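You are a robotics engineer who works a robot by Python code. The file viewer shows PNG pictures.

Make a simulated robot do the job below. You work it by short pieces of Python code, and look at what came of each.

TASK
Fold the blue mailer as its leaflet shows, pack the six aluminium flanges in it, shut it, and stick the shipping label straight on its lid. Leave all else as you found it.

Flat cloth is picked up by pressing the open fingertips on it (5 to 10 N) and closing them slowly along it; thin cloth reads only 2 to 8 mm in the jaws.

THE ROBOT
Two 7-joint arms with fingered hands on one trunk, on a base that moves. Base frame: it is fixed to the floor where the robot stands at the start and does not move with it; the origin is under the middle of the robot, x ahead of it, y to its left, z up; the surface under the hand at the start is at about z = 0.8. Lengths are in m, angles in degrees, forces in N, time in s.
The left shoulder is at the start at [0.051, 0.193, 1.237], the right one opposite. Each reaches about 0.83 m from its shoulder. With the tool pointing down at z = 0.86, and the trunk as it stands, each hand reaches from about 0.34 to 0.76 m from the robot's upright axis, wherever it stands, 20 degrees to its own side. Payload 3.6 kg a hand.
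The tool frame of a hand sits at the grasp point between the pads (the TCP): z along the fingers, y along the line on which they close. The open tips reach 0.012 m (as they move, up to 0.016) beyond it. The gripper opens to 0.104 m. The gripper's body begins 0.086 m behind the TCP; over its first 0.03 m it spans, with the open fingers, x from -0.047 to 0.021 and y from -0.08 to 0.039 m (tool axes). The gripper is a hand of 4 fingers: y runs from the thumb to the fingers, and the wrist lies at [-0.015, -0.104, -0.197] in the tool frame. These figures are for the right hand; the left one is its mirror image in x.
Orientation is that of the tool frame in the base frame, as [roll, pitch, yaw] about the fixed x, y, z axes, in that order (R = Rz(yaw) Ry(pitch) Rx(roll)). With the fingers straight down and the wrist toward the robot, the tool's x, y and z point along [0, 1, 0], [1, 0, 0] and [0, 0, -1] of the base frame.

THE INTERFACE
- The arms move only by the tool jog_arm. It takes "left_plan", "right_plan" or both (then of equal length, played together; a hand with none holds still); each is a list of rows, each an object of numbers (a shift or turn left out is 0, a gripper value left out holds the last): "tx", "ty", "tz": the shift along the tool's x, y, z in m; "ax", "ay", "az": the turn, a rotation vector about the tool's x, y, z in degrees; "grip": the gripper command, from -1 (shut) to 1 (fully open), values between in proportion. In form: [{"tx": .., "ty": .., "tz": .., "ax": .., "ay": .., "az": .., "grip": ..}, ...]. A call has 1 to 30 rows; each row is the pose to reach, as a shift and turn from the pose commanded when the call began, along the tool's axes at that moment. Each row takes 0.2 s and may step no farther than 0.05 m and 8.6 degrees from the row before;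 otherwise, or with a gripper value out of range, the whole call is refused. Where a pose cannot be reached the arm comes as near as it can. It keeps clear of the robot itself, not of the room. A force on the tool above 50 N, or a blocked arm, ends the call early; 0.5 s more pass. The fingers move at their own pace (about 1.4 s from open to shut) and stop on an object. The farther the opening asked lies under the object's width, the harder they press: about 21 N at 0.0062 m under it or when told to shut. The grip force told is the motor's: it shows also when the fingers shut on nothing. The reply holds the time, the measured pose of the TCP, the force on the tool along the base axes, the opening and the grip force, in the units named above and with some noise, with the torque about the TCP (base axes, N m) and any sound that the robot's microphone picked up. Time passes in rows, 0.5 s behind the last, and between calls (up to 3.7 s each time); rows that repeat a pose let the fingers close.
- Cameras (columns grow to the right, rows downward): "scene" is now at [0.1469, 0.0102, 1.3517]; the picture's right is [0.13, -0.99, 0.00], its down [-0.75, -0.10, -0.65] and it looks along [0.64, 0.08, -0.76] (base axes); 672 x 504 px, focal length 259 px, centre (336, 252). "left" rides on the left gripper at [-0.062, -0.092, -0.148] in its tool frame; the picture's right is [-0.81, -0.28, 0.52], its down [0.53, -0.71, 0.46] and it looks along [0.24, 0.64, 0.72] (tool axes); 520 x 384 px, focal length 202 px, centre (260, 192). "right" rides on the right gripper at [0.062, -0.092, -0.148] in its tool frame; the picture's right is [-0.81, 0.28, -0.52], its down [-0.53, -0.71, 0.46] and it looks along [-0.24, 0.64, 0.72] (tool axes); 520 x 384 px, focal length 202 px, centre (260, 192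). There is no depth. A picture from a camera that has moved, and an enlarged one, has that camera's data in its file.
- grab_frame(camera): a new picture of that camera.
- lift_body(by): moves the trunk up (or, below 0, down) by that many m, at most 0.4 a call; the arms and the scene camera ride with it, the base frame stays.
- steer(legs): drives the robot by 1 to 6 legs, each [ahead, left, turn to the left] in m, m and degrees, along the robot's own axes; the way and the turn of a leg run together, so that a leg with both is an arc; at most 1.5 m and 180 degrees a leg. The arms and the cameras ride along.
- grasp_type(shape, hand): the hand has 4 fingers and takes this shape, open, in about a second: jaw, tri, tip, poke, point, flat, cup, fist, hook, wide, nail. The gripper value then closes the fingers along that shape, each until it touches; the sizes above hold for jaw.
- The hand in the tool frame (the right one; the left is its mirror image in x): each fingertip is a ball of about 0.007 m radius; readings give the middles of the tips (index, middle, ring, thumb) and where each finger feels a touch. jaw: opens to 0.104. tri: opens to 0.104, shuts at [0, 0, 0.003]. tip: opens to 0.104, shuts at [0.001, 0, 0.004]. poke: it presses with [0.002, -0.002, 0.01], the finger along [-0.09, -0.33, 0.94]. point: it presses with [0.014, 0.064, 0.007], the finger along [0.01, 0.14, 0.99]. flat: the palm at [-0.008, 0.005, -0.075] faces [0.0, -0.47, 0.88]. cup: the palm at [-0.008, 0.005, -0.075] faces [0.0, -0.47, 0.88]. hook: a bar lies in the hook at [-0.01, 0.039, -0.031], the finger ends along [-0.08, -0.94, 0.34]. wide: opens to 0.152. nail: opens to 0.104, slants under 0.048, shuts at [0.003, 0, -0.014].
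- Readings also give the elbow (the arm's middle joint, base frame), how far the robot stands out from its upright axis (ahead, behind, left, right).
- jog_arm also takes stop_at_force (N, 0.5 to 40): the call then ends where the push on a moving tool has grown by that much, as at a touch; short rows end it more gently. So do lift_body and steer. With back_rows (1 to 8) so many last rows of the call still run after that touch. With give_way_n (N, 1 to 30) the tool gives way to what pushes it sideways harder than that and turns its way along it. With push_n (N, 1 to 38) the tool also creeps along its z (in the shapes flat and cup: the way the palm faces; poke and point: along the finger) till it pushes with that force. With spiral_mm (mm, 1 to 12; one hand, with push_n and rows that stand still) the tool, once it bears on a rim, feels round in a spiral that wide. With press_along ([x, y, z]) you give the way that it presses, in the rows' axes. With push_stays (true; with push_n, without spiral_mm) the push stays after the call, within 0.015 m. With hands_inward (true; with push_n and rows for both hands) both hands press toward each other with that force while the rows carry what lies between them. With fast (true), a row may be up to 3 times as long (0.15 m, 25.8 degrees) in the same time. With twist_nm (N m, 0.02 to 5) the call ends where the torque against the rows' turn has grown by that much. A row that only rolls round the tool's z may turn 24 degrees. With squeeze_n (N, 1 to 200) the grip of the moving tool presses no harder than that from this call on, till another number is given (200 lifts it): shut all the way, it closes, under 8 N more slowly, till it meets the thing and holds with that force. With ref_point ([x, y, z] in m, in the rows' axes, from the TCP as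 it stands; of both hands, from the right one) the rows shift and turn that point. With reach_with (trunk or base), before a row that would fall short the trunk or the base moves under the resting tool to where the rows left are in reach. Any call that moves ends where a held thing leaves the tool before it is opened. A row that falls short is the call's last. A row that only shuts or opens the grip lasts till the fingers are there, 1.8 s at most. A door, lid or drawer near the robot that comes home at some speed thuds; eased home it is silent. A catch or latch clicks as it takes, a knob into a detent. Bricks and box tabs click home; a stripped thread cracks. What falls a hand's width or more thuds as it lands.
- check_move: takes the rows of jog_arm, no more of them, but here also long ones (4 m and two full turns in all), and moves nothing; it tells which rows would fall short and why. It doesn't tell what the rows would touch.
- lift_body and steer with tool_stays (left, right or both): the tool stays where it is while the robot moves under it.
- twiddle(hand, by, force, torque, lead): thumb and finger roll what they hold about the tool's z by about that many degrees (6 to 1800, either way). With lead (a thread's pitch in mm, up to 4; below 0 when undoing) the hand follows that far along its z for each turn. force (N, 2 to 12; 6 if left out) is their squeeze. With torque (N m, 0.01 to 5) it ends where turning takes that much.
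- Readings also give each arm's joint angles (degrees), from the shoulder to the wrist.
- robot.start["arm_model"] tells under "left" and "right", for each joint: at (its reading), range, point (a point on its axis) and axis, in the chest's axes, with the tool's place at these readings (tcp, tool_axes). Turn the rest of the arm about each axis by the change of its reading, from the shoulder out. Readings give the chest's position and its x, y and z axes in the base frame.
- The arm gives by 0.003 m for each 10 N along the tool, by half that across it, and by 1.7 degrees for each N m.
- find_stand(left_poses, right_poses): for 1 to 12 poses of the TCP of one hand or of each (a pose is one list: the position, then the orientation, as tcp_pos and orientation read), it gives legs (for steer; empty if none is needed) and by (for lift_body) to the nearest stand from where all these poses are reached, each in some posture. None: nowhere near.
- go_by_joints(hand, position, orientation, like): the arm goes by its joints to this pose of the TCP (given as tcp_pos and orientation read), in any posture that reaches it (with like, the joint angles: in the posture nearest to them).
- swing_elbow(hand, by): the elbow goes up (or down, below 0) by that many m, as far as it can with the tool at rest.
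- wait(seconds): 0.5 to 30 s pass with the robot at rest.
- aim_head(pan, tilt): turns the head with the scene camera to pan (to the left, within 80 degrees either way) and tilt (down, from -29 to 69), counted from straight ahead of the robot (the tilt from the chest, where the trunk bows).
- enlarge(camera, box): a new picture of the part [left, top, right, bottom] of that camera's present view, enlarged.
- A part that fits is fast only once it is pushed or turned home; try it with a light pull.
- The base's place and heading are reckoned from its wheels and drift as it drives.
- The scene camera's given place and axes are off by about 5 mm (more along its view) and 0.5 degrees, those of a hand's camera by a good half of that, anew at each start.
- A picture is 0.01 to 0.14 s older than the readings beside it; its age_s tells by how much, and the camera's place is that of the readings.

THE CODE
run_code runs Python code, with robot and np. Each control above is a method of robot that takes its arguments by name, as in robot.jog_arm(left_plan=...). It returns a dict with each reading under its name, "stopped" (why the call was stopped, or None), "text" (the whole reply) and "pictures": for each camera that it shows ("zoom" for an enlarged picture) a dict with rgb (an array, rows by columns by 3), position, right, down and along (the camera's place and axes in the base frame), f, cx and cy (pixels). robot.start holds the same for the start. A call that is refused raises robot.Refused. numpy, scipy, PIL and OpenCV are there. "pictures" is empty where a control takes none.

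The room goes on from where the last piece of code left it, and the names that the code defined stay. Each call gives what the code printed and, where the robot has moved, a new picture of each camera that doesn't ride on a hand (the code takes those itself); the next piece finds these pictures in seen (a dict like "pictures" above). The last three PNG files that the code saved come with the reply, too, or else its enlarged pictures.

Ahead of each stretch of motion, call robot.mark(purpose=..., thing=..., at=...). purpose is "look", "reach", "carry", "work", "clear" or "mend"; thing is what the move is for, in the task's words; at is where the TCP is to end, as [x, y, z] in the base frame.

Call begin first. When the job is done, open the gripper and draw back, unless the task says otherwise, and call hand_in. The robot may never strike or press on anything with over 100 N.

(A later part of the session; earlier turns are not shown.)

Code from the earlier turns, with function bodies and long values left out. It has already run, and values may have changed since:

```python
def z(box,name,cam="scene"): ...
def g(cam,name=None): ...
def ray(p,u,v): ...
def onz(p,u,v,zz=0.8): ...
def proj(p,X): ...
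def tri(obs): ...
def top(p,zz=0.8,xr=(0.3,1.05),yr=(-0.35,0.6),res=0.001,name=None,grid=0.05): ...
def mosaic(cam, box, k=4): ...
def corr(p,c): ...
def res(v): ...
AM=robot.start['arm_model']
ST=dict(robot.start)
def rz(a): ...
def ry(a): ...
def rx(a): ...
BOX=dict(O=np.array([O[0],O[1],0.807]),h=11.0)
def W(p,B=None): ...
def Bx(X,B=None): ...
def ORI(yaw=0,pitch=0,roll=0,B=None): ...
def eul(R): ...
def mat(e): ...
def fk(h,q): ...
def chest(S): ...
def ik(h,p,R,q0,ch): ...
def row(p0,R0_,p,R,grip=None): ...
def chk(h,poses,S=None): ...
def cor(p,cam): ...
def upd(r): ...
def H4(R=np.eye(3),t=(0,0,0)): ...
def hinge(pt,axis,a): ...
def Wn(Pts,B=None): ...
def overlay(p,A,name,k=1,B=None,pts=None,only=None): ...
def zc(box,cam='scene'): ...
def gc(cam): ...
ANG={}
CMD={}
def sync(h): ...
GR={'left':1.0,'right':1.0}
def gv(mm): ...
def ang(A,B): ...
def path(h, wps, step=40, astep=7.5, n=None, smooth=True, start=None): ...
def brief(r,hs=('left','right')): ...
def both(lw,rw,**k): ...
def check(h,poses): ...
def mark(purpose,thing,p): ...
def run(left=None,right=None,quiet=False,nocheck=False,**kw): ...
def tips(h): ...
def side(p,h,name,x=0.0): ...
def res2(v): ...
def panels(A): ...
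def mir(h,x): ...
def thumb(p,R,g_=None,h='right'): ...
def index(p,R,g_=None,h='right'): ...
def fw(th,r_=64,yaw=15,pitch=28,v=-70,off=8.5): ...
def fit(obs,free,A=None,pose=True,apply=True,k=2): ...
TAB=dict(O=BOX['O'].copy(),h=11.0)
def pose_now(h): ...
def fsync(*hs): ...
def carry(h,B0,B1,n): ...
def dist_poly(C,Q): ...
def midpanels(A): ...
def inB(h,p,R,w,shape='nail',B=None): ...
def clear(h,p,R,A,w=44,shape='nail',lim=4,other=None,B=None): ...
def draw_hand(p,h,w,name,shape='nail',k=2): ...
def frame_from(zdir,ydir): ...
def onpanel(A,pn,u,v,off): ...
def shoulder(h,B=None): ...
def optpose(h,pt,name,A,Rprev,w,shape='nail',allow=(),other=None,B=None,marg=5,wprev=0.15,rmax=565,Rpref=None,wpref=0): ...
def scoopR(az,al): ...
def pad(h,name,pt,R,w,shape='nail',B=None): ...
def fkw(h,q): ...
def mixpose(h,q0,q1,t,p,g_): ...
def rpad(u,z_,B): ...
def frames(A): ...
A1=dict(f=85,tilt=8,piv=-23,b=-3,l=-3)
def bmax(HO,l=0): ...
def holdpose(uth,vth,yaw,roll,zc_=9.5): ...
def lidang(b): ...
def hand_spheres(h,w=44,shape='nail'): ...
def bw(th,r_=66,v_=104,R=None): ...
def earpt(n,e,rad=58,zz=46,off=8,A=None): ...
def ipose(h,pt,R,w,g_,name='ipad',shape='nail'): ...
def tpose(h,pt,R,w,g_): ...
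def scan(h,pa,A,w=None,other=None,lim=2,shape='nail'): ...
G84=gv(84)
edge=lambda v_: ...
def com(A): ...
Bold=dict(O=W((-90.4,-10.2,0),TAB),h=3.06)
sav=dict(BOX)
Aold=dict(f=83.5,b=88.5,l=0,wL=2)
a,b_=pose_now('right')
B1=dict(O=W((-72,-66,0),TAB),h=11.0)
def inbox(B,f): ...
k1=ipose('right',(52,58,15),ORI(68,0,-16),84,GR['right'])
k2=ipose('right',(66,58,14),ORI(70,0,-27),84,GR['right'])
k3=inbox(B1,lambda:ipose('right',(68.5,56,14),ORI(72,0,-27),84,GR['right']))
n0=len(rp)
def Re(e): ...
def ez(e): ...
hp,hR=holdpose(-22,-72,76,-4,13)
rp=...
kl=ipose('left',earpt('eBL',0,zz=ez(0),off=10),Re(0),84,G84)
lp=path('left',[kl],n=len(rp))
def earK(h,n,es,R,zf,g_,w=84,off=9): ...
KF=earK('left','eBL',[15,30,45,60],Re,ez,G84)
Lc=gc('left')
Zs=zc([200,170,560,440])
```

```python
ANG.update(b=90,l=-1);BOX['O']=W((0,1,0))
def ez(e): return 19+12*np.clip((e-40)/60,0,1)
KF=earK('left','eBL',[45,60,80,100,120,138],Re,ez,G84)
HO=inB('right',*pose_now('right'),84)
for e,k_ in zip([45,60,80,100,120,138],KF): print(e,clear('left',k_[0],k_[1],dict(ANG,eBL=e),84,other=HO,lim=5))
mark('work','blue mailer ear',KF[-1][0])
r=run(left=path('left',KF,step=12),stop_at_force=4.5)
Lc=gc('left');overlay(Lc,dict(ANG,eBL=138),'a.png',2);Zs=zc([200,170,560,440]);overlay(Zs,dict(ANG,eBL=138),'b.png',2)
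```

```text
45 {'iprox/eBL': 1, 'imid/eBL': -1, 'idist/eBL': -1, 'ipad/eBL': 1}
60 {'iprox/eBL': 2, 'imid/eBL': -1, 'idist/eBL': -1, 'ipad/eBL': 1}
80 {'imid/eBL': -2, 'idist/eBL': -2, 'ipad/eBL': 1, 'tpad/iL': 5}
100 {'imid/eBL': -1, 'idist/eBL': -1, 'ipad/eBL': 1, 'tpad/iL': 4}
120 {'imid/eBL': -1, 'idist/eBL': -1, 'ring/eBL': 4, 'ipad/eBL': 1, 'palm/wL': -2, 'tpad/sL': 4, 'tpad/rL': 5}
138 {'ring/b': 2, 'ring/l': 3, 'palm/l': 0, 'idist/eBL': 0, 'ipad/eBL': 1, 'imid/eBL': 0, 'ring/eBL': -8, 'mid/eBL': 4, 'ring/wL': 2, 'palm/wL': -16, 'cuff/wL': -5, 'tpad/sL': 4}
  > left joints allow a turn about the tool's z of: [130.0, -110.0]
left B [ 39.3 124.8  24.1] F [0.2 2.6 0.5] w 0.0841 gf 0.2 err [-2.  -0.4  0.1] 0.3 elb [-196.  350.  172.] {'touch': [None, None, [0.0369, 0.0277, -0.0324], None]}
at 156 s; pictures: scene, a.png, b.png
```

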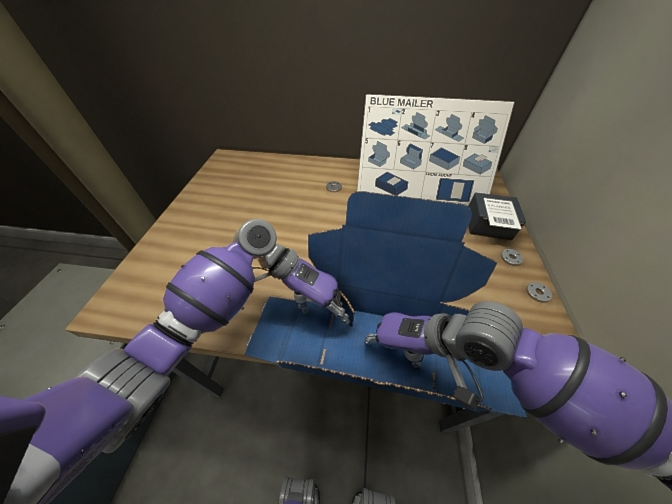

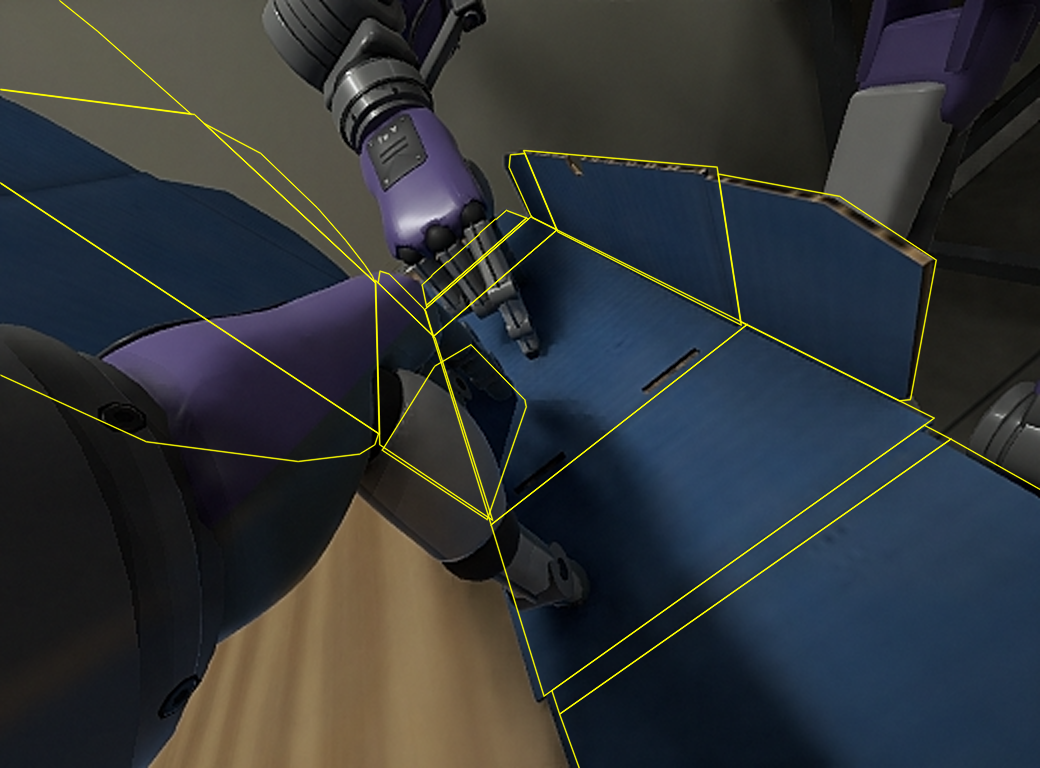

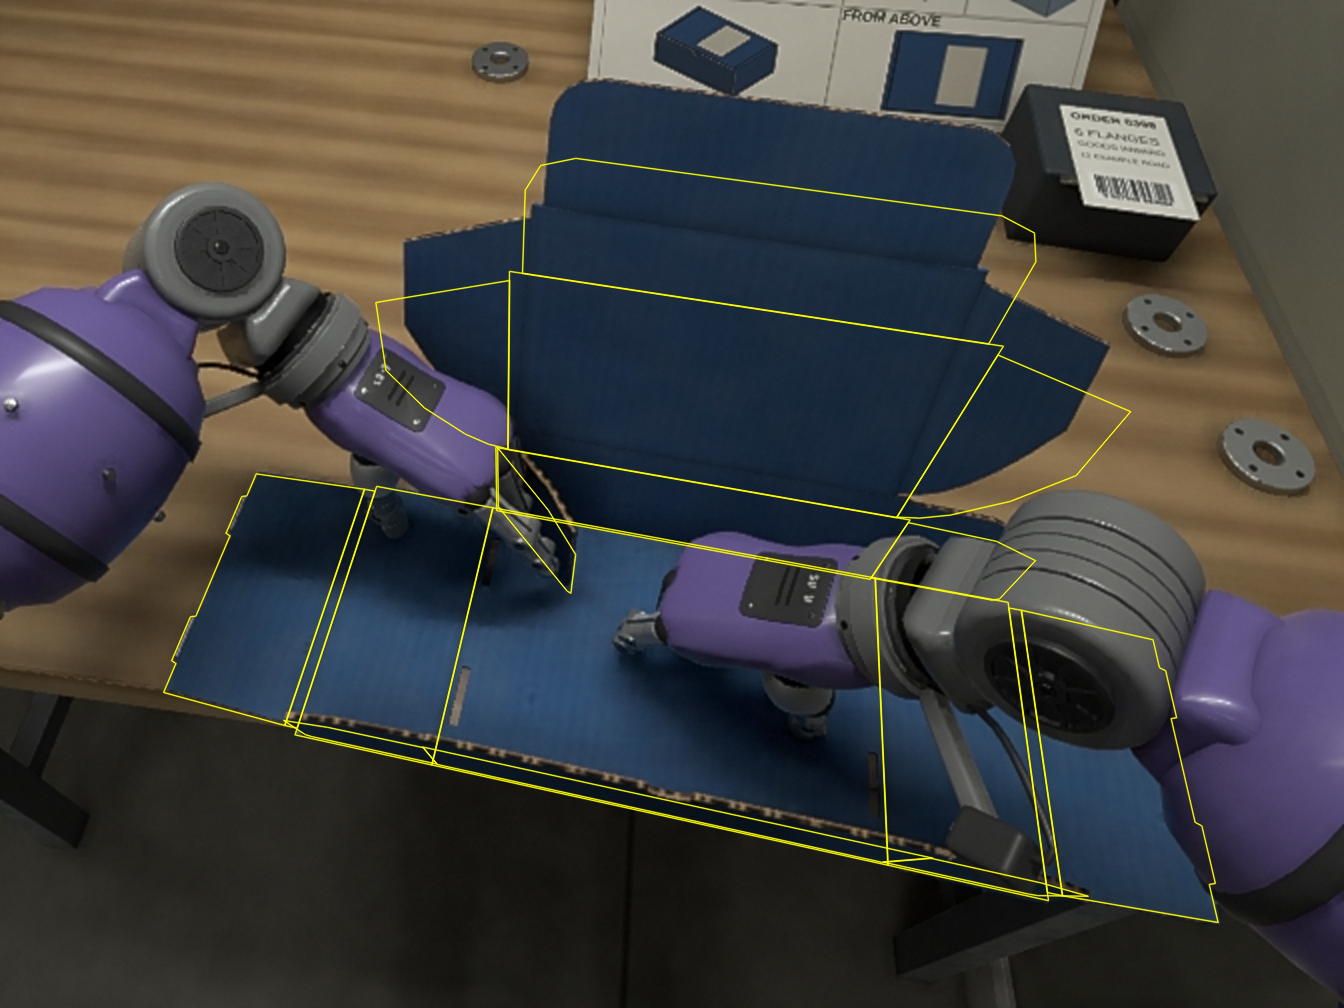

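```python
def gate(h,pa,A,w=None,other=None,lim=2,ignore=(),shape='nail'):
    bad=[]
    for i,(p,R,g_) in enumerate(pa):
        c=clear(h,p,R,A(i) if callable(A) else A,w or (g_+1)*52,shape,lim,other=other)
        c={k:v_ for k,v_ in c.items() if not any(s in k for s in ignore) and not('other' in k and v_>=12)}
        if c: bad.append((i,c))
    if bad: raise RuntimeError(str(bad))
def Rf(e): return ORI(-88+14*np.clip((e-60)/70,0,1),3+9*np.clip((e-40)/60,0,1),8-8*min(1,e/90))
def ezf(e): return 19+11*np.clip((e-40)/60,0,1)
ks=[ipose('left',earpt('eBL',115,zz=31,off=10),Re(110),84,G84),ipose('left',(12,135,36),ORI(-88,10),84,G84),ipose('left',(-15,195,34),ORI(-88,7,3),84,G84),ipose('left',(-70,212,28),Rf(0),84,G84),ipose('left',(-100,200,22),Rf(0),84,G84),ipose('left',(-99,176,20),Rf(0),84,G84)]
lp=path('left',ks,step=26)
gate('left',lp[2:],dict(ANG,eBL=90,b=84),other=HO)
mark('reach','blue mailer ear',ks[-1][0])
r=run(left=lp)
A1=dict(ANG,eBL=90,b=82)
Lc=gc('left');overlay(Lc,A1,'a.png',2);Zs=zc([200,170,560,440]);overlay(Zs,A1,'b.png',2)
```

```text
Traceback (most recent call last):
  File "code71", line 12, in <module>
    gate('left',lp[2:],dict(ANG,eBL=90,b=84),other=HO)
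    ~~~~^^^^^^^^^^^^^^^^^^^^^^^^^^^^^^^^^^^^^^^^^^^^^^
  File "code71", line 7, in gate
    if bad: raise RuntimeError(str(bad))
            ^^^^^^^^^^^^^^^^^^^^^^^^^^^^
RuntimeError: [(7, {'mid/eFL': 2})]
at 156 s; pictures: none, as the robot has not moved
```

```python
def Rf(e): return ORI(-100+22*np.clip((e-20)/100,0,1),5+7*np.clip((e-40)/60,0,1),10-10*min(1,e/90))
def ezf(e): return 22+9*np.clip((e-40)/60,0,1)
def radf(e): return 62-4*min(1,e/40)
for e in range(0,141,10):
    k_=ipose('left',earpt('eFL',e,rad=radf(e),zz=ezf(e),off=9),Rf(e),84,G84);print(e,clear('left',k_[0],k_[1],dict(ANG,eBL=90,eFL=e),84,other=HO,lim=4))
ks=[ipose('left',earpt('eBL',115,zz=31,off=10),Re(110),84,G84),ipose('left',(12,135,36),ORI(-88,10),84,G84),ipose('left',(-15,195,34),ORI(-90,7,3),84,G84),ipose('left',(-70,212,28),Rf(0),84,G84),ipose('left',(-103,204,24),Rf(0),84,G84),ipose('left',(-101,180,23),Rf(0),84,G84)]
lp=path('left',ks,step=26)
gate('left',lp[2:],dict(ANG,eBL=90,b=84),other=HO)
mark('reach','blue mailer ear',ks[-1][0])
r=run(left=lp)
A1=dict(ANG,eBL=90,b=82)
Lc=gc('left');overlay(Lc,A1,'a.png',2);Zs=zc([200,170,560,440]);overlay(Zs,A1,'b.png',2)
```

```text
0 {'idist/eFL': 1, 'ipad/eFL': 1, 'imid/eFL': 1, 'iprox/eFL': 3, 'mid/eFL': 2}
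10 {'idist/eFL': 0, 'ipad/eFL': 1, 'imid/eFL': 0, 'iprox/eFL': 2, 'mid/eFL': 2}
20 {'idist/eFL': 0, 'ipad/eFL': 1, 'imid/eFL': 0, 'iprox/eFL': 2, 'mid/eFL': 2}
30 {'idist/eFL': -1, 'ipad/eFL': 1, 'imid/eFL': -1, 'iprox/eFL': 2, 'mid/eFL': 4}
40 {'iprox/eFL': 1, 'imid/eFL': -2, 'idist/eFL': -2, 'ipad/eFL': 1}
50 {'iprox/eFL': 2, 'imid/eFL': -3, 'idist/eFL': -3, 'ipad/eFL': 1}
60 {'iprox/eFL': 3, 'imid/eFL': -3, 'idist/eFL': -3, 'ipad/eFL': 1}
70 {'imid/eFL': -3, 'idist/eFL': -3, 'ipad/eFL': 1}
80 {'imid/eFL': -2, 'idist/eFL': -2, 'ipad/eFL': 1}
90 {'imid/eFL': -1, 'idist/eFL': -1, 'ipad/eFL': 1}
100 {'imid/eFL': -1, 'idist/eFL': -1, 'ipad/eFL': 1}
110 {'imid/eFL': 0, 'idist/eFL': 0, 'ipad/eFL': 1}
120 {'imid/eFL': 1, 'idist/eFL': 1, 'ipad/eFL': 1}
130 {'imid/eFL': 1, 'idist/eFL': 1, 'ipad/eFL': 1}
140 {'imid/eFL': 2, 'idist/eFL': 2, 'ipad/eFL': 1}
  > left joints allow a turn about the tool's z of: [200.0, -90.0]
left B [-91.2 229.9  23.6] F [-0.7 -0.4 -0.4] w 0.0841 gf 0.1 err [1.  1.7 0.8] 0.3 elb [-369.  430.  205.] {}
at 160 s; pictures: scene, a.png, b.png
```

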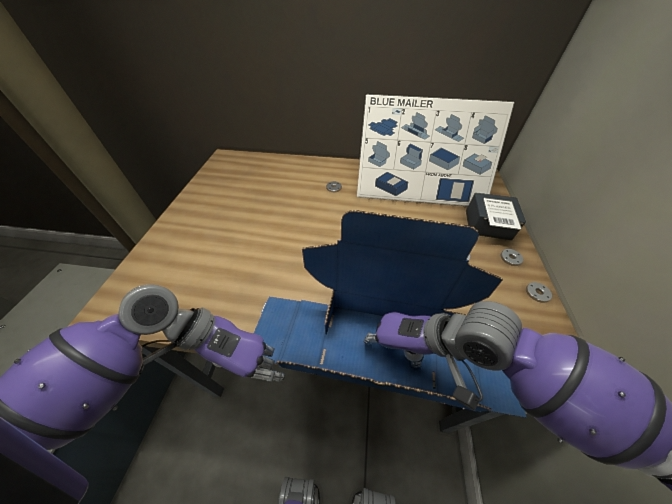

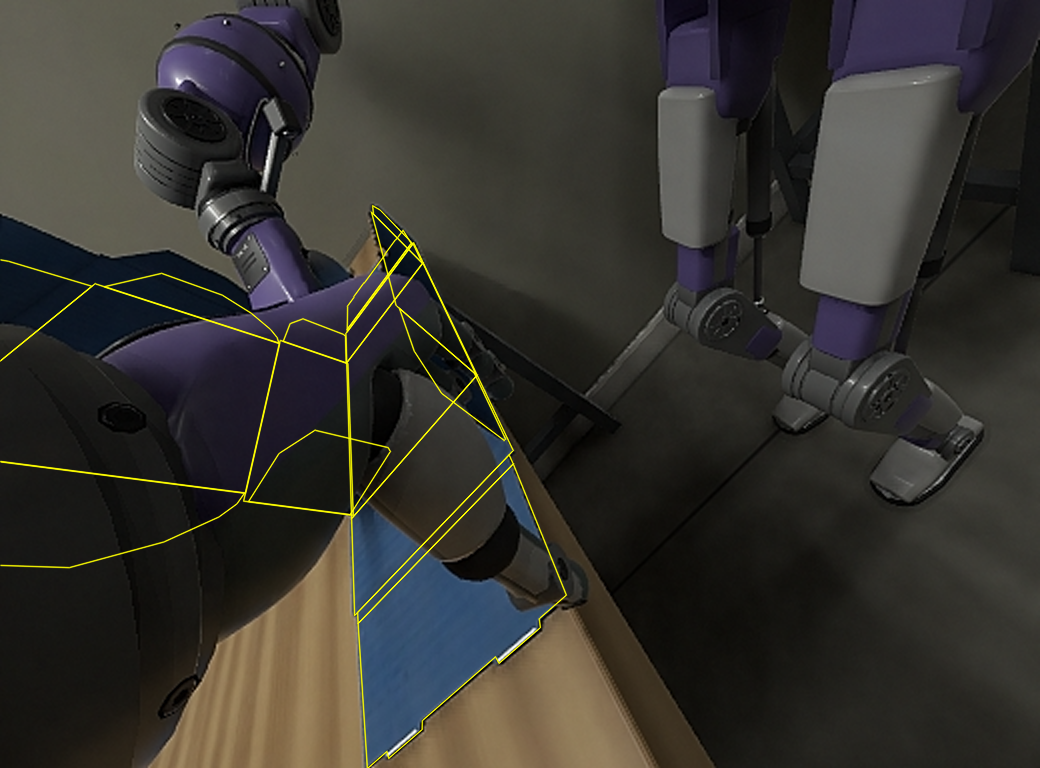

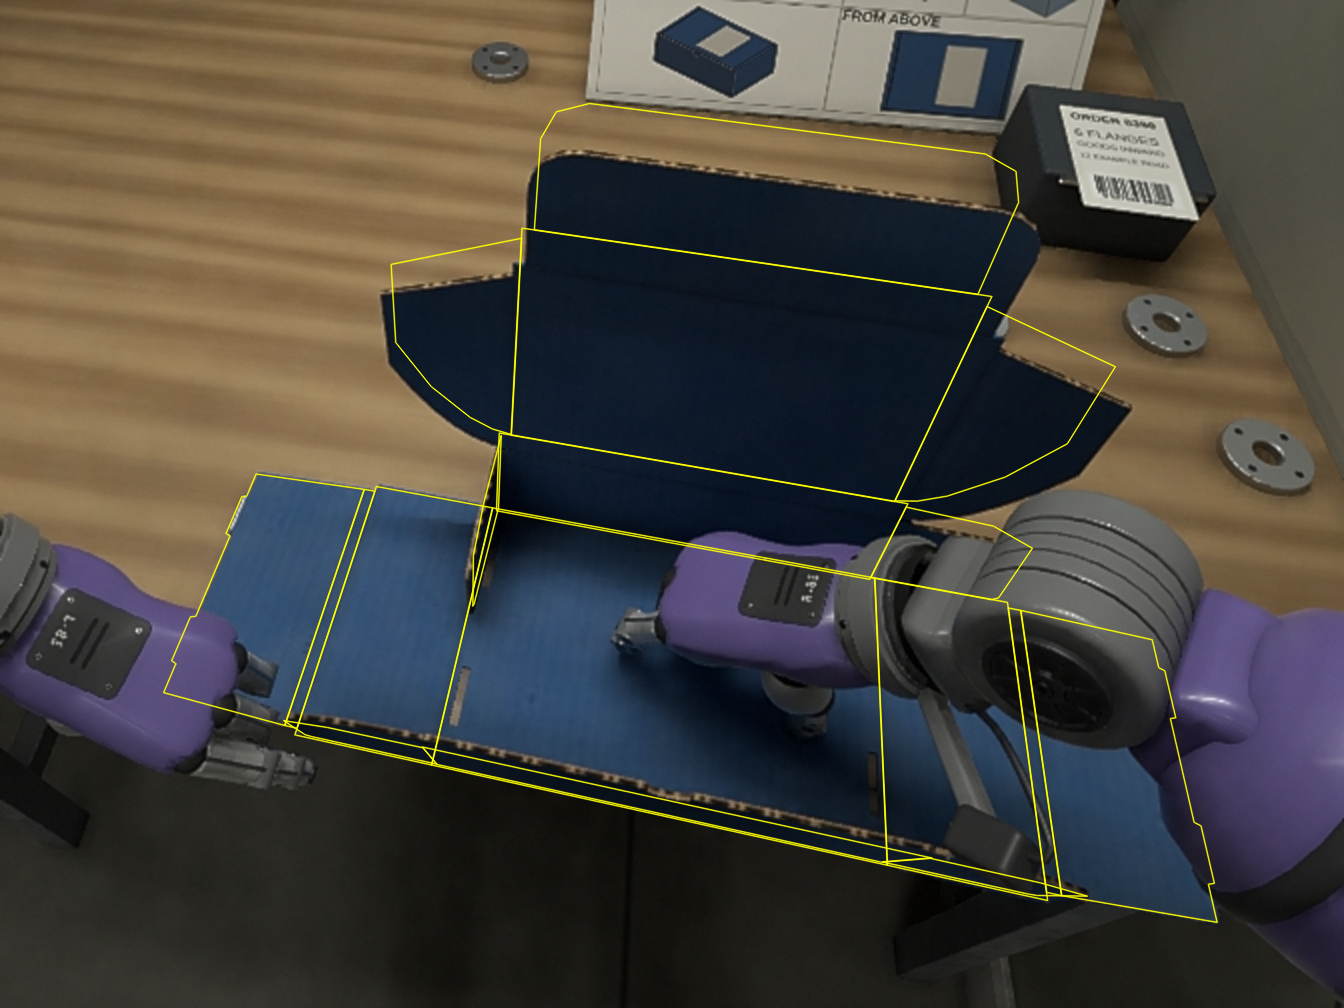

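```python
ANG.update(b=88.5,l=-1,eBL=88,f=82)
es=[0,15,30,45,60,80,100,120,140]
KF=[ipose('left',earpt('eFL',e,rad=radf(e),zz=ezf(e),off=9,A=dict(ANG,f=82+4*min(1,e/30))),Rf(e),84,G84) for e in es]
mark('work','blue mailer ear',KF[-1][0])
r=run(left=path('left',KF,step=12),stop_at_force=4.5)
Lc=gc('left');overlay(Lc,dict(ANG,eFL=138),'a.png',2);Zs=zc([200,170,560,440]);overlay(Zs,dict(ANG,eFL=138),'b.png',2)
```

```text
> left joints allow a turn about the tool's z of: [240.0, -60.0]
left B [-44.4 125.1  27.8] F [0.9 1.6 0.3] w 0.0845 gf 0.1 err [0.2 1.4 0.7] 0.5 elb [-326.  363.  155.] {'touch': [[-0.0083, 0.0532, -0.0112], None, None, None]}
at 166 s; pictures: scene, a.png, b.png
```

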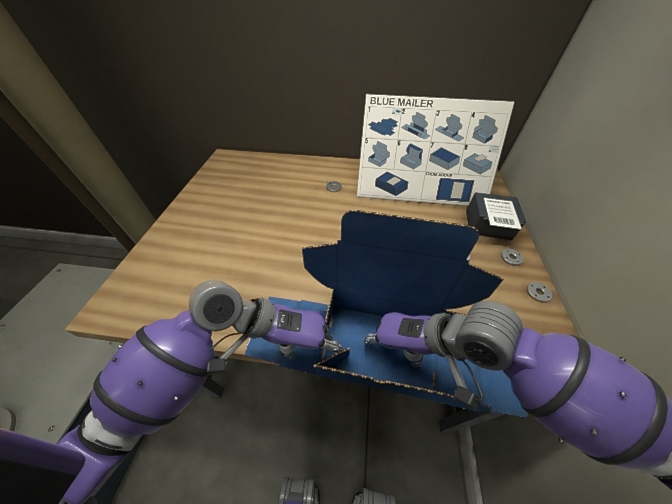

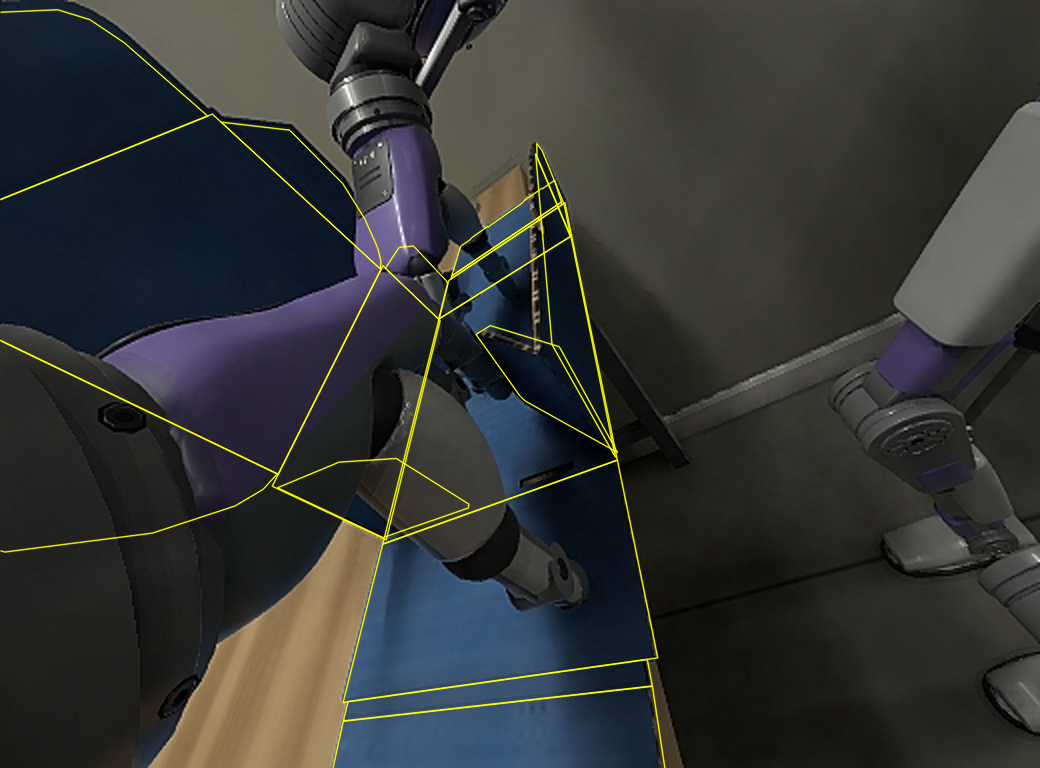

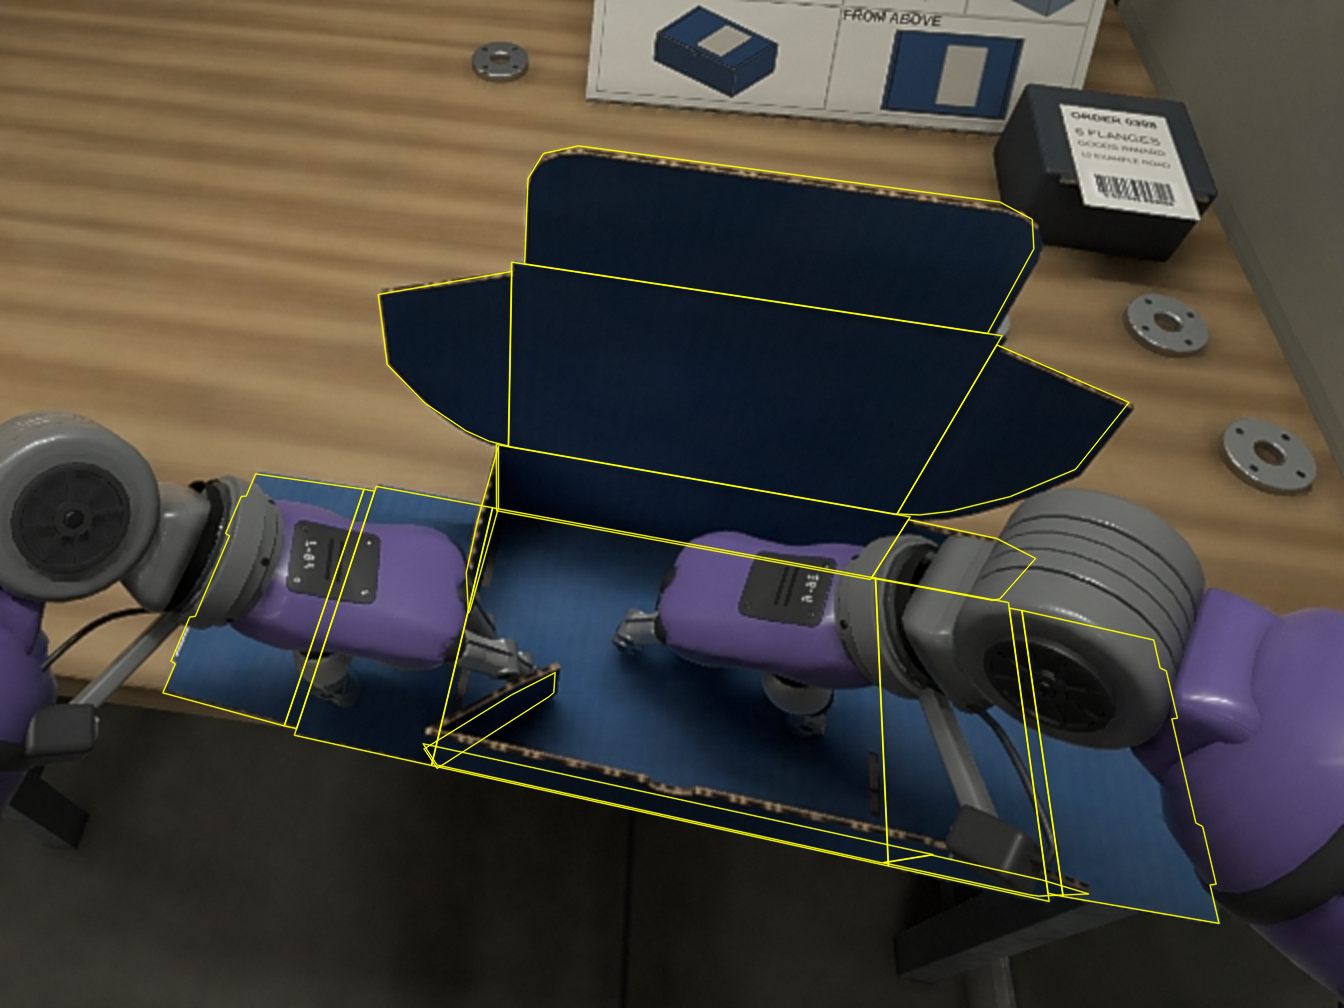

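```python
print(ST['stands out'],ST['right_joint angles'],ST['left_joint angles'],Bx(ST['right_elbow'],TAB),Bx(ST['chest position'],TAB),ST['robot x, y, heading'],Bx([*ST['robot x, y, heading'][:2],0],TAB))
S=gc('scene');overlay(S,None,'a.png',2,pts=[W((u_,-520,z_),TAB) for u_ in(-400,-200,0,200,400,680) for z_ in(-803,-703)]+[W((690,-520,z_),TAB) for z_ in(0,200,400,600)]+[W((u_,-487,-2),TAB) for u_ in(-121,100,300,660)])
ANG.update(f=87,eFL=88)
def RB(e): return ORI(50+30*np.clip((e-20)/100,0,1),3+9*np.clip((e-40)/60,0,1),14-10*min(1,e/90))
for e in range(0,141,20):
    k_=ipose('right',earpt('eBR',e,rad=60,zz=ez(e),off=9),RB(e),84,G84);print(e,clear('right',k_[0],k_[1],dict(ANG,eBR=e),84,lim=5),np.round(Bx(k_[0]+k_[1]@np.array([-.015,-.104,-.197]),TAB)))
def RF(e): return ORI(70+8*np.clip((e-20)/100,0,1),5+7*np.clip((e-40)/60,0,1),-16+16*min(1,e/90))
for e in range(0,141,20):
    k_=ipose('right',earpt('eFR',e,rad=radf(e),zz=ezf(e),off=9),RF(e),84,G84);print(e,clear('right',k_[0],k_[1],dict(ANG,eBR=88,eFR=e),84,lim=5),np.round(Bx(k_[0]+k_[1]@np.array([-.015,-.104,-.197]),TAB)))
```

```text
[0.386, 0.26, 0.402, 0.483] [38.3, 47.9, -51.9, 121.9, 48.8, -54.2, -18.1] [14.5, 27.6, -14.7, 120.5, 65.5, -75.8, -56.0] [-283.4343 -414.2496  223.3   ] [-388.3671   -2.8693  441.4   ] [0.0718, 0.0988, 11.3] [-417.6327   -5.6359 -803.    ]
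0 {'iprox/eBR': 3, 'imid/eBR': 4, 'ipad/eBR': 1} [ -63. -402.  201.]
20 {'iprox/eBR': 4, 'imid/eBR': 5, 'idist/eBR': 5, 'ipad/eBR': 1} [ -90. -394.  204.]
40 {'iprox/eBR': 3, 'imid/eBR': 2, 'idist/eBR': 2, 'ipad/eBR': 1} [ -98. -387.  206.]
60 {'iprox/eBR': 4, 'imid/eBR': 0, 'idist/eBR': 0, 'ipad/eBR': 1} [-108. -382.  204.]
80 {'imid/eBR': -1, 'idist/eBR': -1, 'ipad/eBR': 1} [-110. -373.  200.]
100 {'imid/eBR': -1, 'idist/eBR': -1, 'ipad/eBR': 1} [ -99. -363.  195.]
120 {'imid/eBR': -1, 'idist/eBR': -1, 'ipad/eBR': 1} [ -73. -345.  195.]
140 {'imid/eBR': -1, 'idist/eBR': -1, 'ring/eBR': 1, 'ipad/eBR': 1, 'tpad/sR': 5} [ -61. -328.  195.]
0 {'imid/eFR': 2, 'idist/eFR': 2, 'ipad/eFR': 1} [-277. -369.  204.]
20 {'imid/eFR': 0, 'idist/eFR': 0, 'ipad/eFR': 1} [-244. -373.  207.]
40 {'iprox/eFR': 5, 'imid/eFR': -2, 'idist/eFR': -2, 'ipad/eFR': 1} [-210. -372.  210.]
60 {'iprox/eFR': 4, 'imid/eFR': -2, 'idist/eFR': -2, 'ipad/eFR': 1} [-180. -373.  207.]
80 {'imid/eFR': -2, 'idist/eFR': -2, 'ipad/eFR': 1} [-155. -368.  203.]
100 {'imid/eFR': -1, 'idist/eFR': -1, 'ipad/eFR': 1} [-142. -358.  198.]
120 {'imid/eFR': 0, 'idist/eFR': 0, 'ipad/eFR': 1} [-139. -339.  198.]
140 {'iprox/eFR': 4, 'imid/eFR': 0, 'idist/eFR': 0, 'ipad/eFR': 1} [-149. -321.  197.]
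at 166 s; pictures: a.png
```

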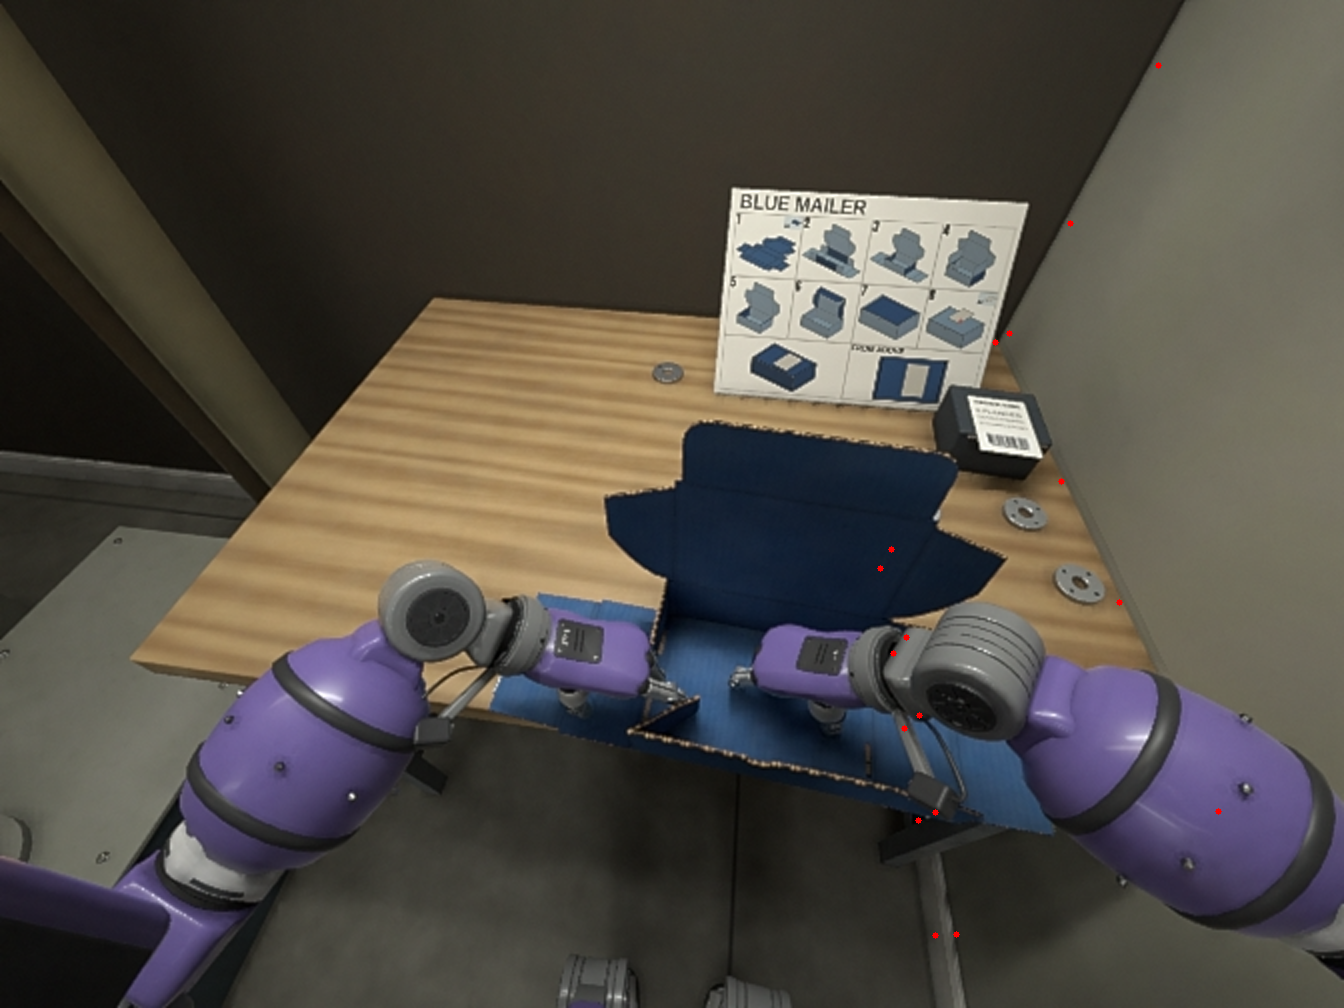

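```python
import inspect
names=['W','Bx','ORI','frame_from','scoopR','upd','fsync','pose_now','gv','path','both','run','check','mark','tips','ik','fk','fkw','chest','ipose','tpose','holdpose','earpt','earK','ez','ezf','radf','Re','Rf','RB','RF','onpanel','frames','panels','midpanels','hand_spheres','inB','clear','scan','gate','optpose','inbox','com','gc','zc','overlay','fit','tri','onz','proj','top','mosaic']
p=gc('scene');overlay(p,None,'s.png',k=2)
z=zc([200,170,560,440]);A=dict(ANG);A['eFL']=135;overlay(z,A,'z.png',k=2)
print(ST.keys()); print(ST['text'] if 'text' in ST else ST)
```

```text
dict_keys(['stopped', 'text', 't', 'left_tcp_pos', 'left_orientation', 'left_contact_force', 'left_ft_torque', 'left_grip_width', 'left_finger_force', 'left_shape', 'left_fingertips', 'left_joint angles', 'left_elbow', 'right_tcp_pos', 'right_orientation', 'right_contact_force', 'right_ft_torque', 'right_grip_width', 'right_finger_force', 'right_shape', 'right_fingertips', 'right_joint angles', 'right_elbow', 'trunk travel left (down, up)', 'robot x, y, heading', 'stands out', 'chest position', 'chest axes', 'head pan, tilt', 'pictures', 'arm_model', 'right hand out of reach, approached as far as the arm can', "left joints allow a turn about the tool's z of", "right joints allow a turn about the tool's z of", 'left_mean force', 'left_still pressing with', 'right_mean force', 'left_touch', 'right_touch', 'stopped in row 2 (left hand)', 'right_still pressing with', 'stopped in row 5 (left hand)', 'stopped in row 6 (left hand)', 'stopped in row 6 (right hand)', 'stopped in row 4 (left hand)'])
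t: 0.0
left_tcp_pos: [0.5418, 0.2598, 1.0308]
left_orientation: [-180.0, 0.0, 90.0]
left_contact_force: [0.1, 0.1, 0.0]
left_ft_torque: [0.01, -0.01, -0.02]
left_grip_width: 0.1038
left_finger_force: 0.0
left_shape: jaw
left_fingertips: [[-0.0063, 0.0584, 0.0034], [0.0108, 0.0596, 0.0043], [0.0278, 0.0599, -0.0002], [0.001, -0.0595, 0.0018]]
left_joint angles: [56.3, 21.1, -1.1, 109.4, 21.9, -105.8, 8.2]
left_elbow: [0.2435, 0.306, 1.0135]
right_tcp_pos: [0.4787, -0.126, 1.0206]
right_orientation: [179.9, 0.0, 90.1]
right_contact_force: [-0.5, -0.5, -0.2]
right_ft_torque: [0.02, 0.0, 0.03]
right_grip_width: 0.1039
right_finger_force: 0.1
right_shape: jaw
right_fingertips: [[0.0063, 0.0576, 0.0033], [-0.0108, 0.059, 0.0038], [-0.0282, 0.0592, 0.0003], [-0.0006, -0.0592, 0.0027]]
right_joint angles: [55.3, 19.5, -23.9, 125.8, 18.1, -113.7, 33.6]
right_elbow: [0.2385, -0.2855, 1.0073]
trunk travel left (down, up): [-0.465, 0.072]
robot x, y, heading: [-0.0026, 0.0004, 0.2]
stands out: [0.618, 0.26, 0.367, 0.354]
chest position: [0.0325, -0.0005, 1.2452]
chest axes: [[0.932, 0.0, -0.3624], [0.0, 1.0, 0.0], [0.3624, 0.0, 0.932]]
head pan, tilt: [7.3, 49.4]
at 166 s; pictures: s.png, z.png
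```

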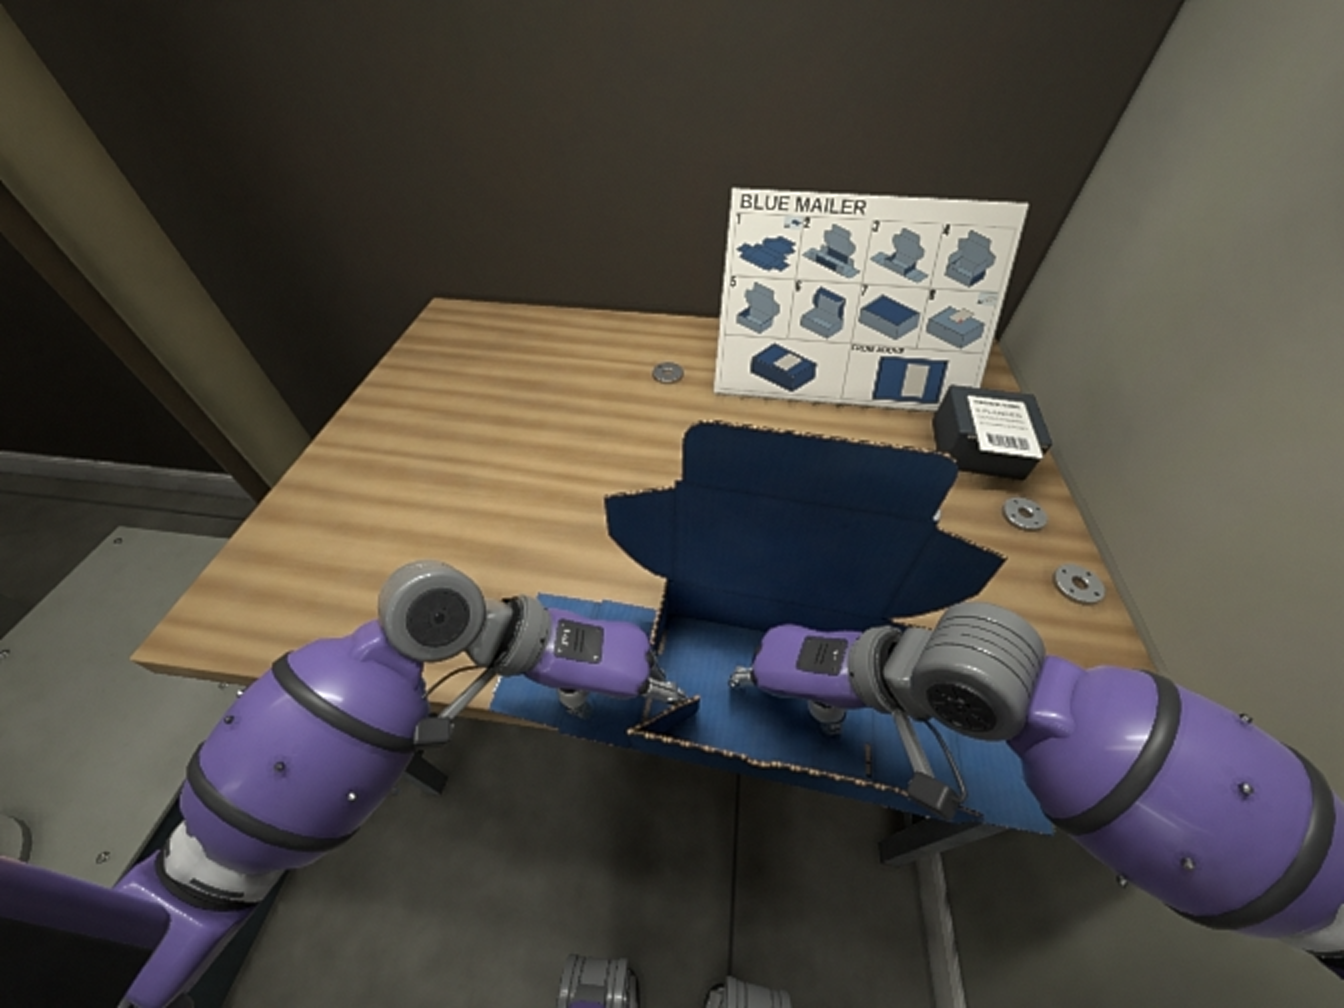

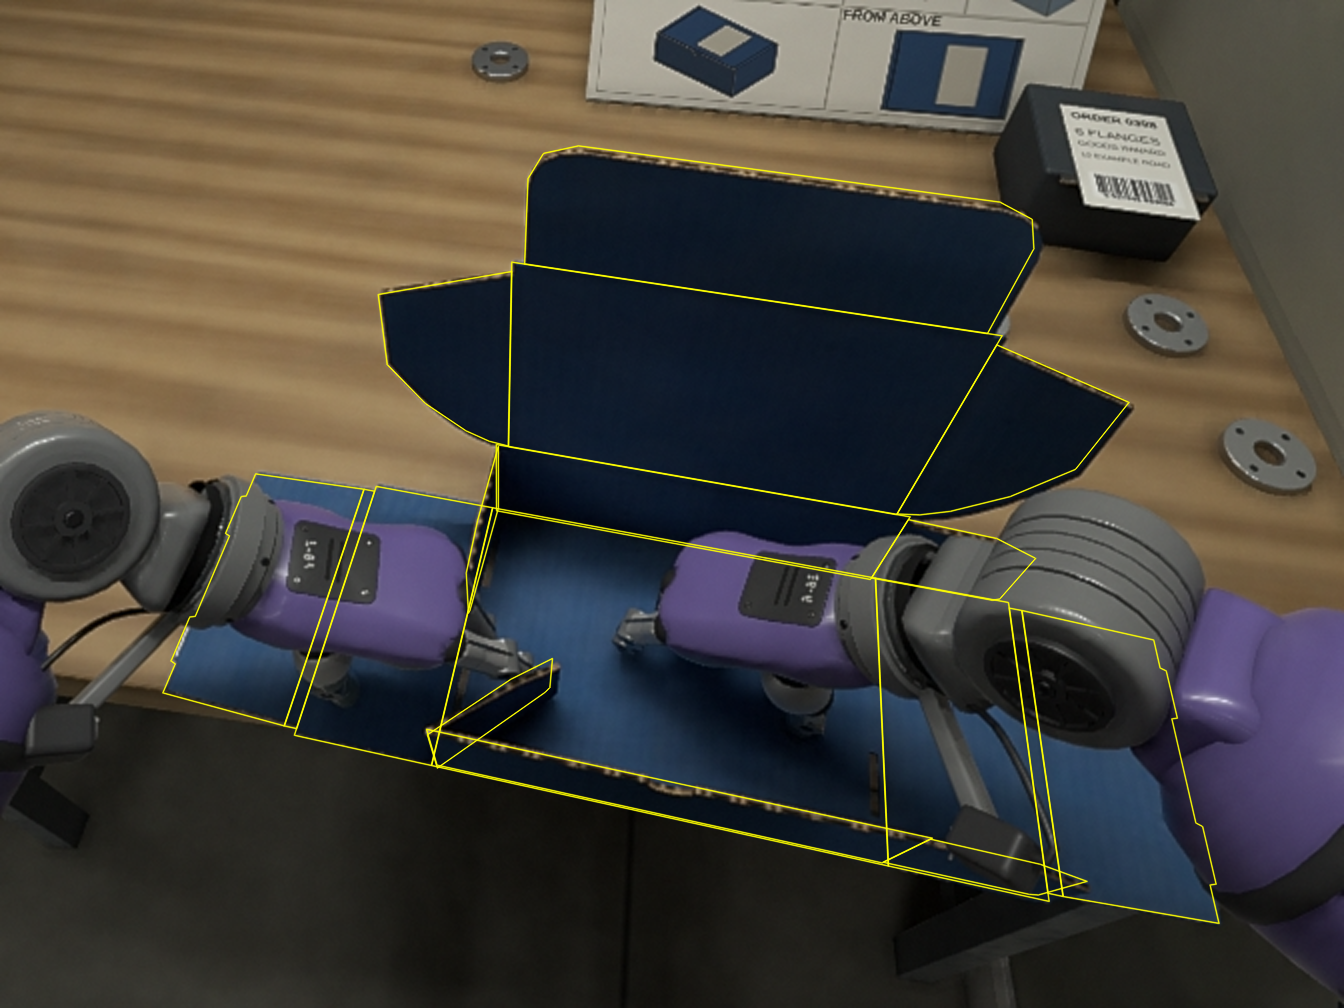

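```python
for h in('left','right'):
    print(h,Bx(ST[h+'_tcp_pos']).round(),Bx(ST[h+'_elbow'],TAB).round(),ST[h+'_joint angles'],AM[h]['range'],ST[h+'_contact_force'],GR[h])
print(ST['stands out'],ST['chest position'],ST['trunk travel left (down, up)'])
def holdL(uth,vth,yaw,roll,zc_=9.5):
    R=ORI(yaw,0,roll);N,C,Rr=hand_spheres('left',84)
    return W((uth,vth,zc_))-R@C[N=='tpad'][0]/1000,R
A=dict(ANG)
for yaw in(-40,-50,-60,-76):
  for (ut,vt) in((-35,88),(-25,85),(-30,75)):
    p,R=holdL(ut,vt,yaw,4,7)
    N,C,Rr=inB('left',p,R,84)
    print(yaw,ut,vt,Bx(p).round(),C[N=='ipad'].round(),clear('left',p,R,A,84,lim=6))
```

```text
left [-44. 125.  28.] [-372.  325.  155.] [14.5, 27.6, -14.7, 120.5, 65.5, -75.8, -56.0] [[-66.0, 170.0], [-23.0, 147.0], [-147.0, 147.0], [2.0, 144.0], [-164.0, 164.0], [-115.0, 115.0], [-172.0, 172.0]] [0.7, 1.7, 0.3] 0.6153846153846154
right [ -6. -22.  10.] [-283. -414.  223.] [38.3, 47.9, -51.9, 121.9, 48.8, -54.2, -18.1] [[-66.0, 170.0], [-23.0, 147.0], [-147.0, 147.0], [2.0, 144.0], [-164.0, 164.0], [-115.0, 115.0], [-172.0, 172.0]] [-3.1, -0.4, 30.3] 0.6153846153846154
[0.386, 0.26, 0.402, 0.483] [0.1, 0.1071, 1.2444] [-0.465, 0.071]
-40 -35 88 [ 4. 57. 10.] [[41. 25.  6.]] {'tpad/base': 0, 'ipad/base': -1, 'tpad/table': 2, 'ipad/table': 1}
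-40 -25 85 [14. 54. 10.] [[51. 22.  6.]] {'tpad/base': 0, 'ipad/base': -1, 'tpad/table': 2, 'ipad/table': 1}
-40 -30 75 [ 9. 44. 10.] [[46. 12.  6.]] {'tpad/base': 0, 'ipad/base': -1, 'tpad/table': 2, 'ipad/table': 1}
-50 -35 88 [-2. 50. 10.] [[28. 13.  6.]] {'tpad/base': 0, 'ipad/base': -1, 'tpad/table': 2, 'ipad/table': 1}
-50 -25 85 [ 8. 47. 10.] [[38. 10.  6.]] {'tpad/base': 0, 'ipad/base': -1, 'tpad/table': 2, 'ipad/table': 1}
-50 -30 75 [ 3. 37. 10.] [[33. -0.  6.]] {'tpad/base': 0, 'ipad/base': -1, 'tpad/table': 2, 'ipad/table': 1}
-60 -35 88 [-9. 45. 10.] [[14.  3.  6.]] {'tpad/base': 0, 'ipad/base': -1, 'tpad/table': 2, 'ipad/table': 1}
-60 -25 85 [ 1. 42. 10.] [[24. -0.  6.]] {'tpad/base': 0, 'ipad/base': -1, 'tpad/table': 2, 'ipad/table': 1}
-60 -30 75 [-4. 32. 10.] [[ 19. -10.   6.]] {'tpad/base': 0, 'ipad/base': -1, 'tpad/table': 2, 'ipad/table': 1}
-76 -35 88 [-22.  40.  10.] [[-11.  -8.   6.]] {'tpad/base': 0, 'ipad/base': -1, 'tpad/table': 2, 'ipad/table': 1}
-76 -25 85 [-12.  37.  10.] [[ -1. -11.   6.]] {'tpad/base': 0, 'ipad/base': -1, 'tpad/table': 2, 'ipad/table': 1}
-76 -30 75 [-17.  27.  10.] [[ -6. -21.   6.]] {'tpad/base': 0, 'ipad/base': -1, 'tpad/table': 2, 'ipad/table': 1}
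at 166 s; pictures: none, as the robot has not moved
```

```python
G84=gv(84)
def elb(h,pa,q=None,every=1):
    q=np.array(ST[h+'_joint angles'] if q is None else q,float);out=[]
    for p,R,g_ in pa:
        q,e,P=ik(h,p,R,q,chest(ST));out.append((Bx(P[3],TAB).round(),Bx(P[5],TAB).round(),round(e,1),q.round()))
    for o in out[::every]: print(*o)
    return q
A=dict(ANG)
for e in(0,30,60,90,120,138):
    p,R,g_=ipose('right',earpt('eBR',e,rad=60,zz=ez(e),off=9),RB(e),84,G84)
    A['eBR']=e
    print(e,Bx(p).round(),earpt('eBR',e,rad=60,zz=ez(e),off=9).round(),clear('right',p,R,A,84,lim=5))
A=dict(ANG);A['eBR']=88
for e in(0,30,60,90,120,138):
    p,R,g_=ipose('right',earpt('eFR',e,rad=radf(e),zz=ezf(e),off=9),RF(e),84,G84)
    A['eFR']=e
    print(e,Bx(p).round(),earpt('eFR',e,rad=radf(e),zz=ezf(e),off=9).round(),clear('right',p,R,A,84,lim=5))
print({k:v.round().tolist() for k,v in panels(ANG).items() if k in('wR','eBR','eFR')})
```

```text
0 [  57. -214.   19.] [  87. -176.   18.] {'iprox/eBR': 3, 'imid/eBR': 4, 'ipad/eBR': 1}
30 [  28. -212.   20.] [  56. -172.   19.] {'iprox/eBR': 4, 'imid/eBR': 4, 'idist/eBR': 4, 'ipad/eBR': 1}
60 [   9. -197.   22.] [  30. -153.   23.] {'iprox/eBR': 4, 'imid/eBR': 0, 'idist/eBR': 0, 'ipad/eBR': 1}
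90 [   3. -170.   25.] [  18. -124.   30.] {'imid/eBR': -1, 'idist/eBR': -1, 'ipad/eBR': 1}
120 [  14. -141.   25.] [ 22. -93.  32.] {'imid/eBR': -1, 'idist/eBR': -1, 'ipad/eBR': 1}
138 [  24. -124.   25.] [ 31. -76.  31.] {'imid/eBR': -1, 'idist/eBR': -1, 'ring/eBR': 2, 'ipad/eBR': 1, 'tpad/sR': 5}
0 [-105. -224.   21.] [ -88. -178.   21.] {'imid/eFR': 2, 'idist/eFR': 2, 'ipad/eFR': 1}
30 [ -73. -217.   22.] [ -57. -171.   22.] {'imid/eFR': -1, 'idist/eFR': -1, 'ipad/eFR': 1}
60 [ -46. -199.   24.] [ -33. -152.   27.] {'iprox/eFR': 4, 'imid/eFR': -2, 'idist/eFR': -2, 'ipad/eFR': 1}
90 [ -32. -171.   27.] [ -21. -124.   32.] {'imid/eFR': -1, 'idist/eFR': -1, 'ipad/eFR': 1}
120 [ -33. -141.   27.] [-24. -94.  33.] {'imid/eFR': 0, 'idist/eFR': 0, 'ipad/eFR': 1}
138 [ -43. -125.   26.] [-34. -78.  33.] {'iprox/eFR': 4, 'imid/eFR': 0, 'idist/eFR': 0, 'ipad/eFR': 1}
{'eFR': [[-77.0, -115.0, 1.0], [-77.0, -185.0, 1.0], [-77.0, -188.0, 4.0], [-80.0, -188.0, 55.0], [-80.0, -162.0, 68.0], [-80.0, -115.0, 71.0]], 'eBR': [[77.0, -115.0, 1.0], [77.0, -185.0, 1.0], [77.0, -188.0, 4.0], [78.0, -188.0, 55.0], [78.0, -162.0, 68.0], [79.0, -115.0, 71.0]], 'wR': [[79.0, -108.0, 75.0], [79.0, -119.0, 78.0], [79.0, -132.0, 86.0], [80.0, -154.0, 108.0], [81.0, -173.0, 139.0], [84.0, -173.0, 193.0], [85.0, -108.0, 217.0]]}
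at 166 s; pictures: none, as the robot has not moved
```

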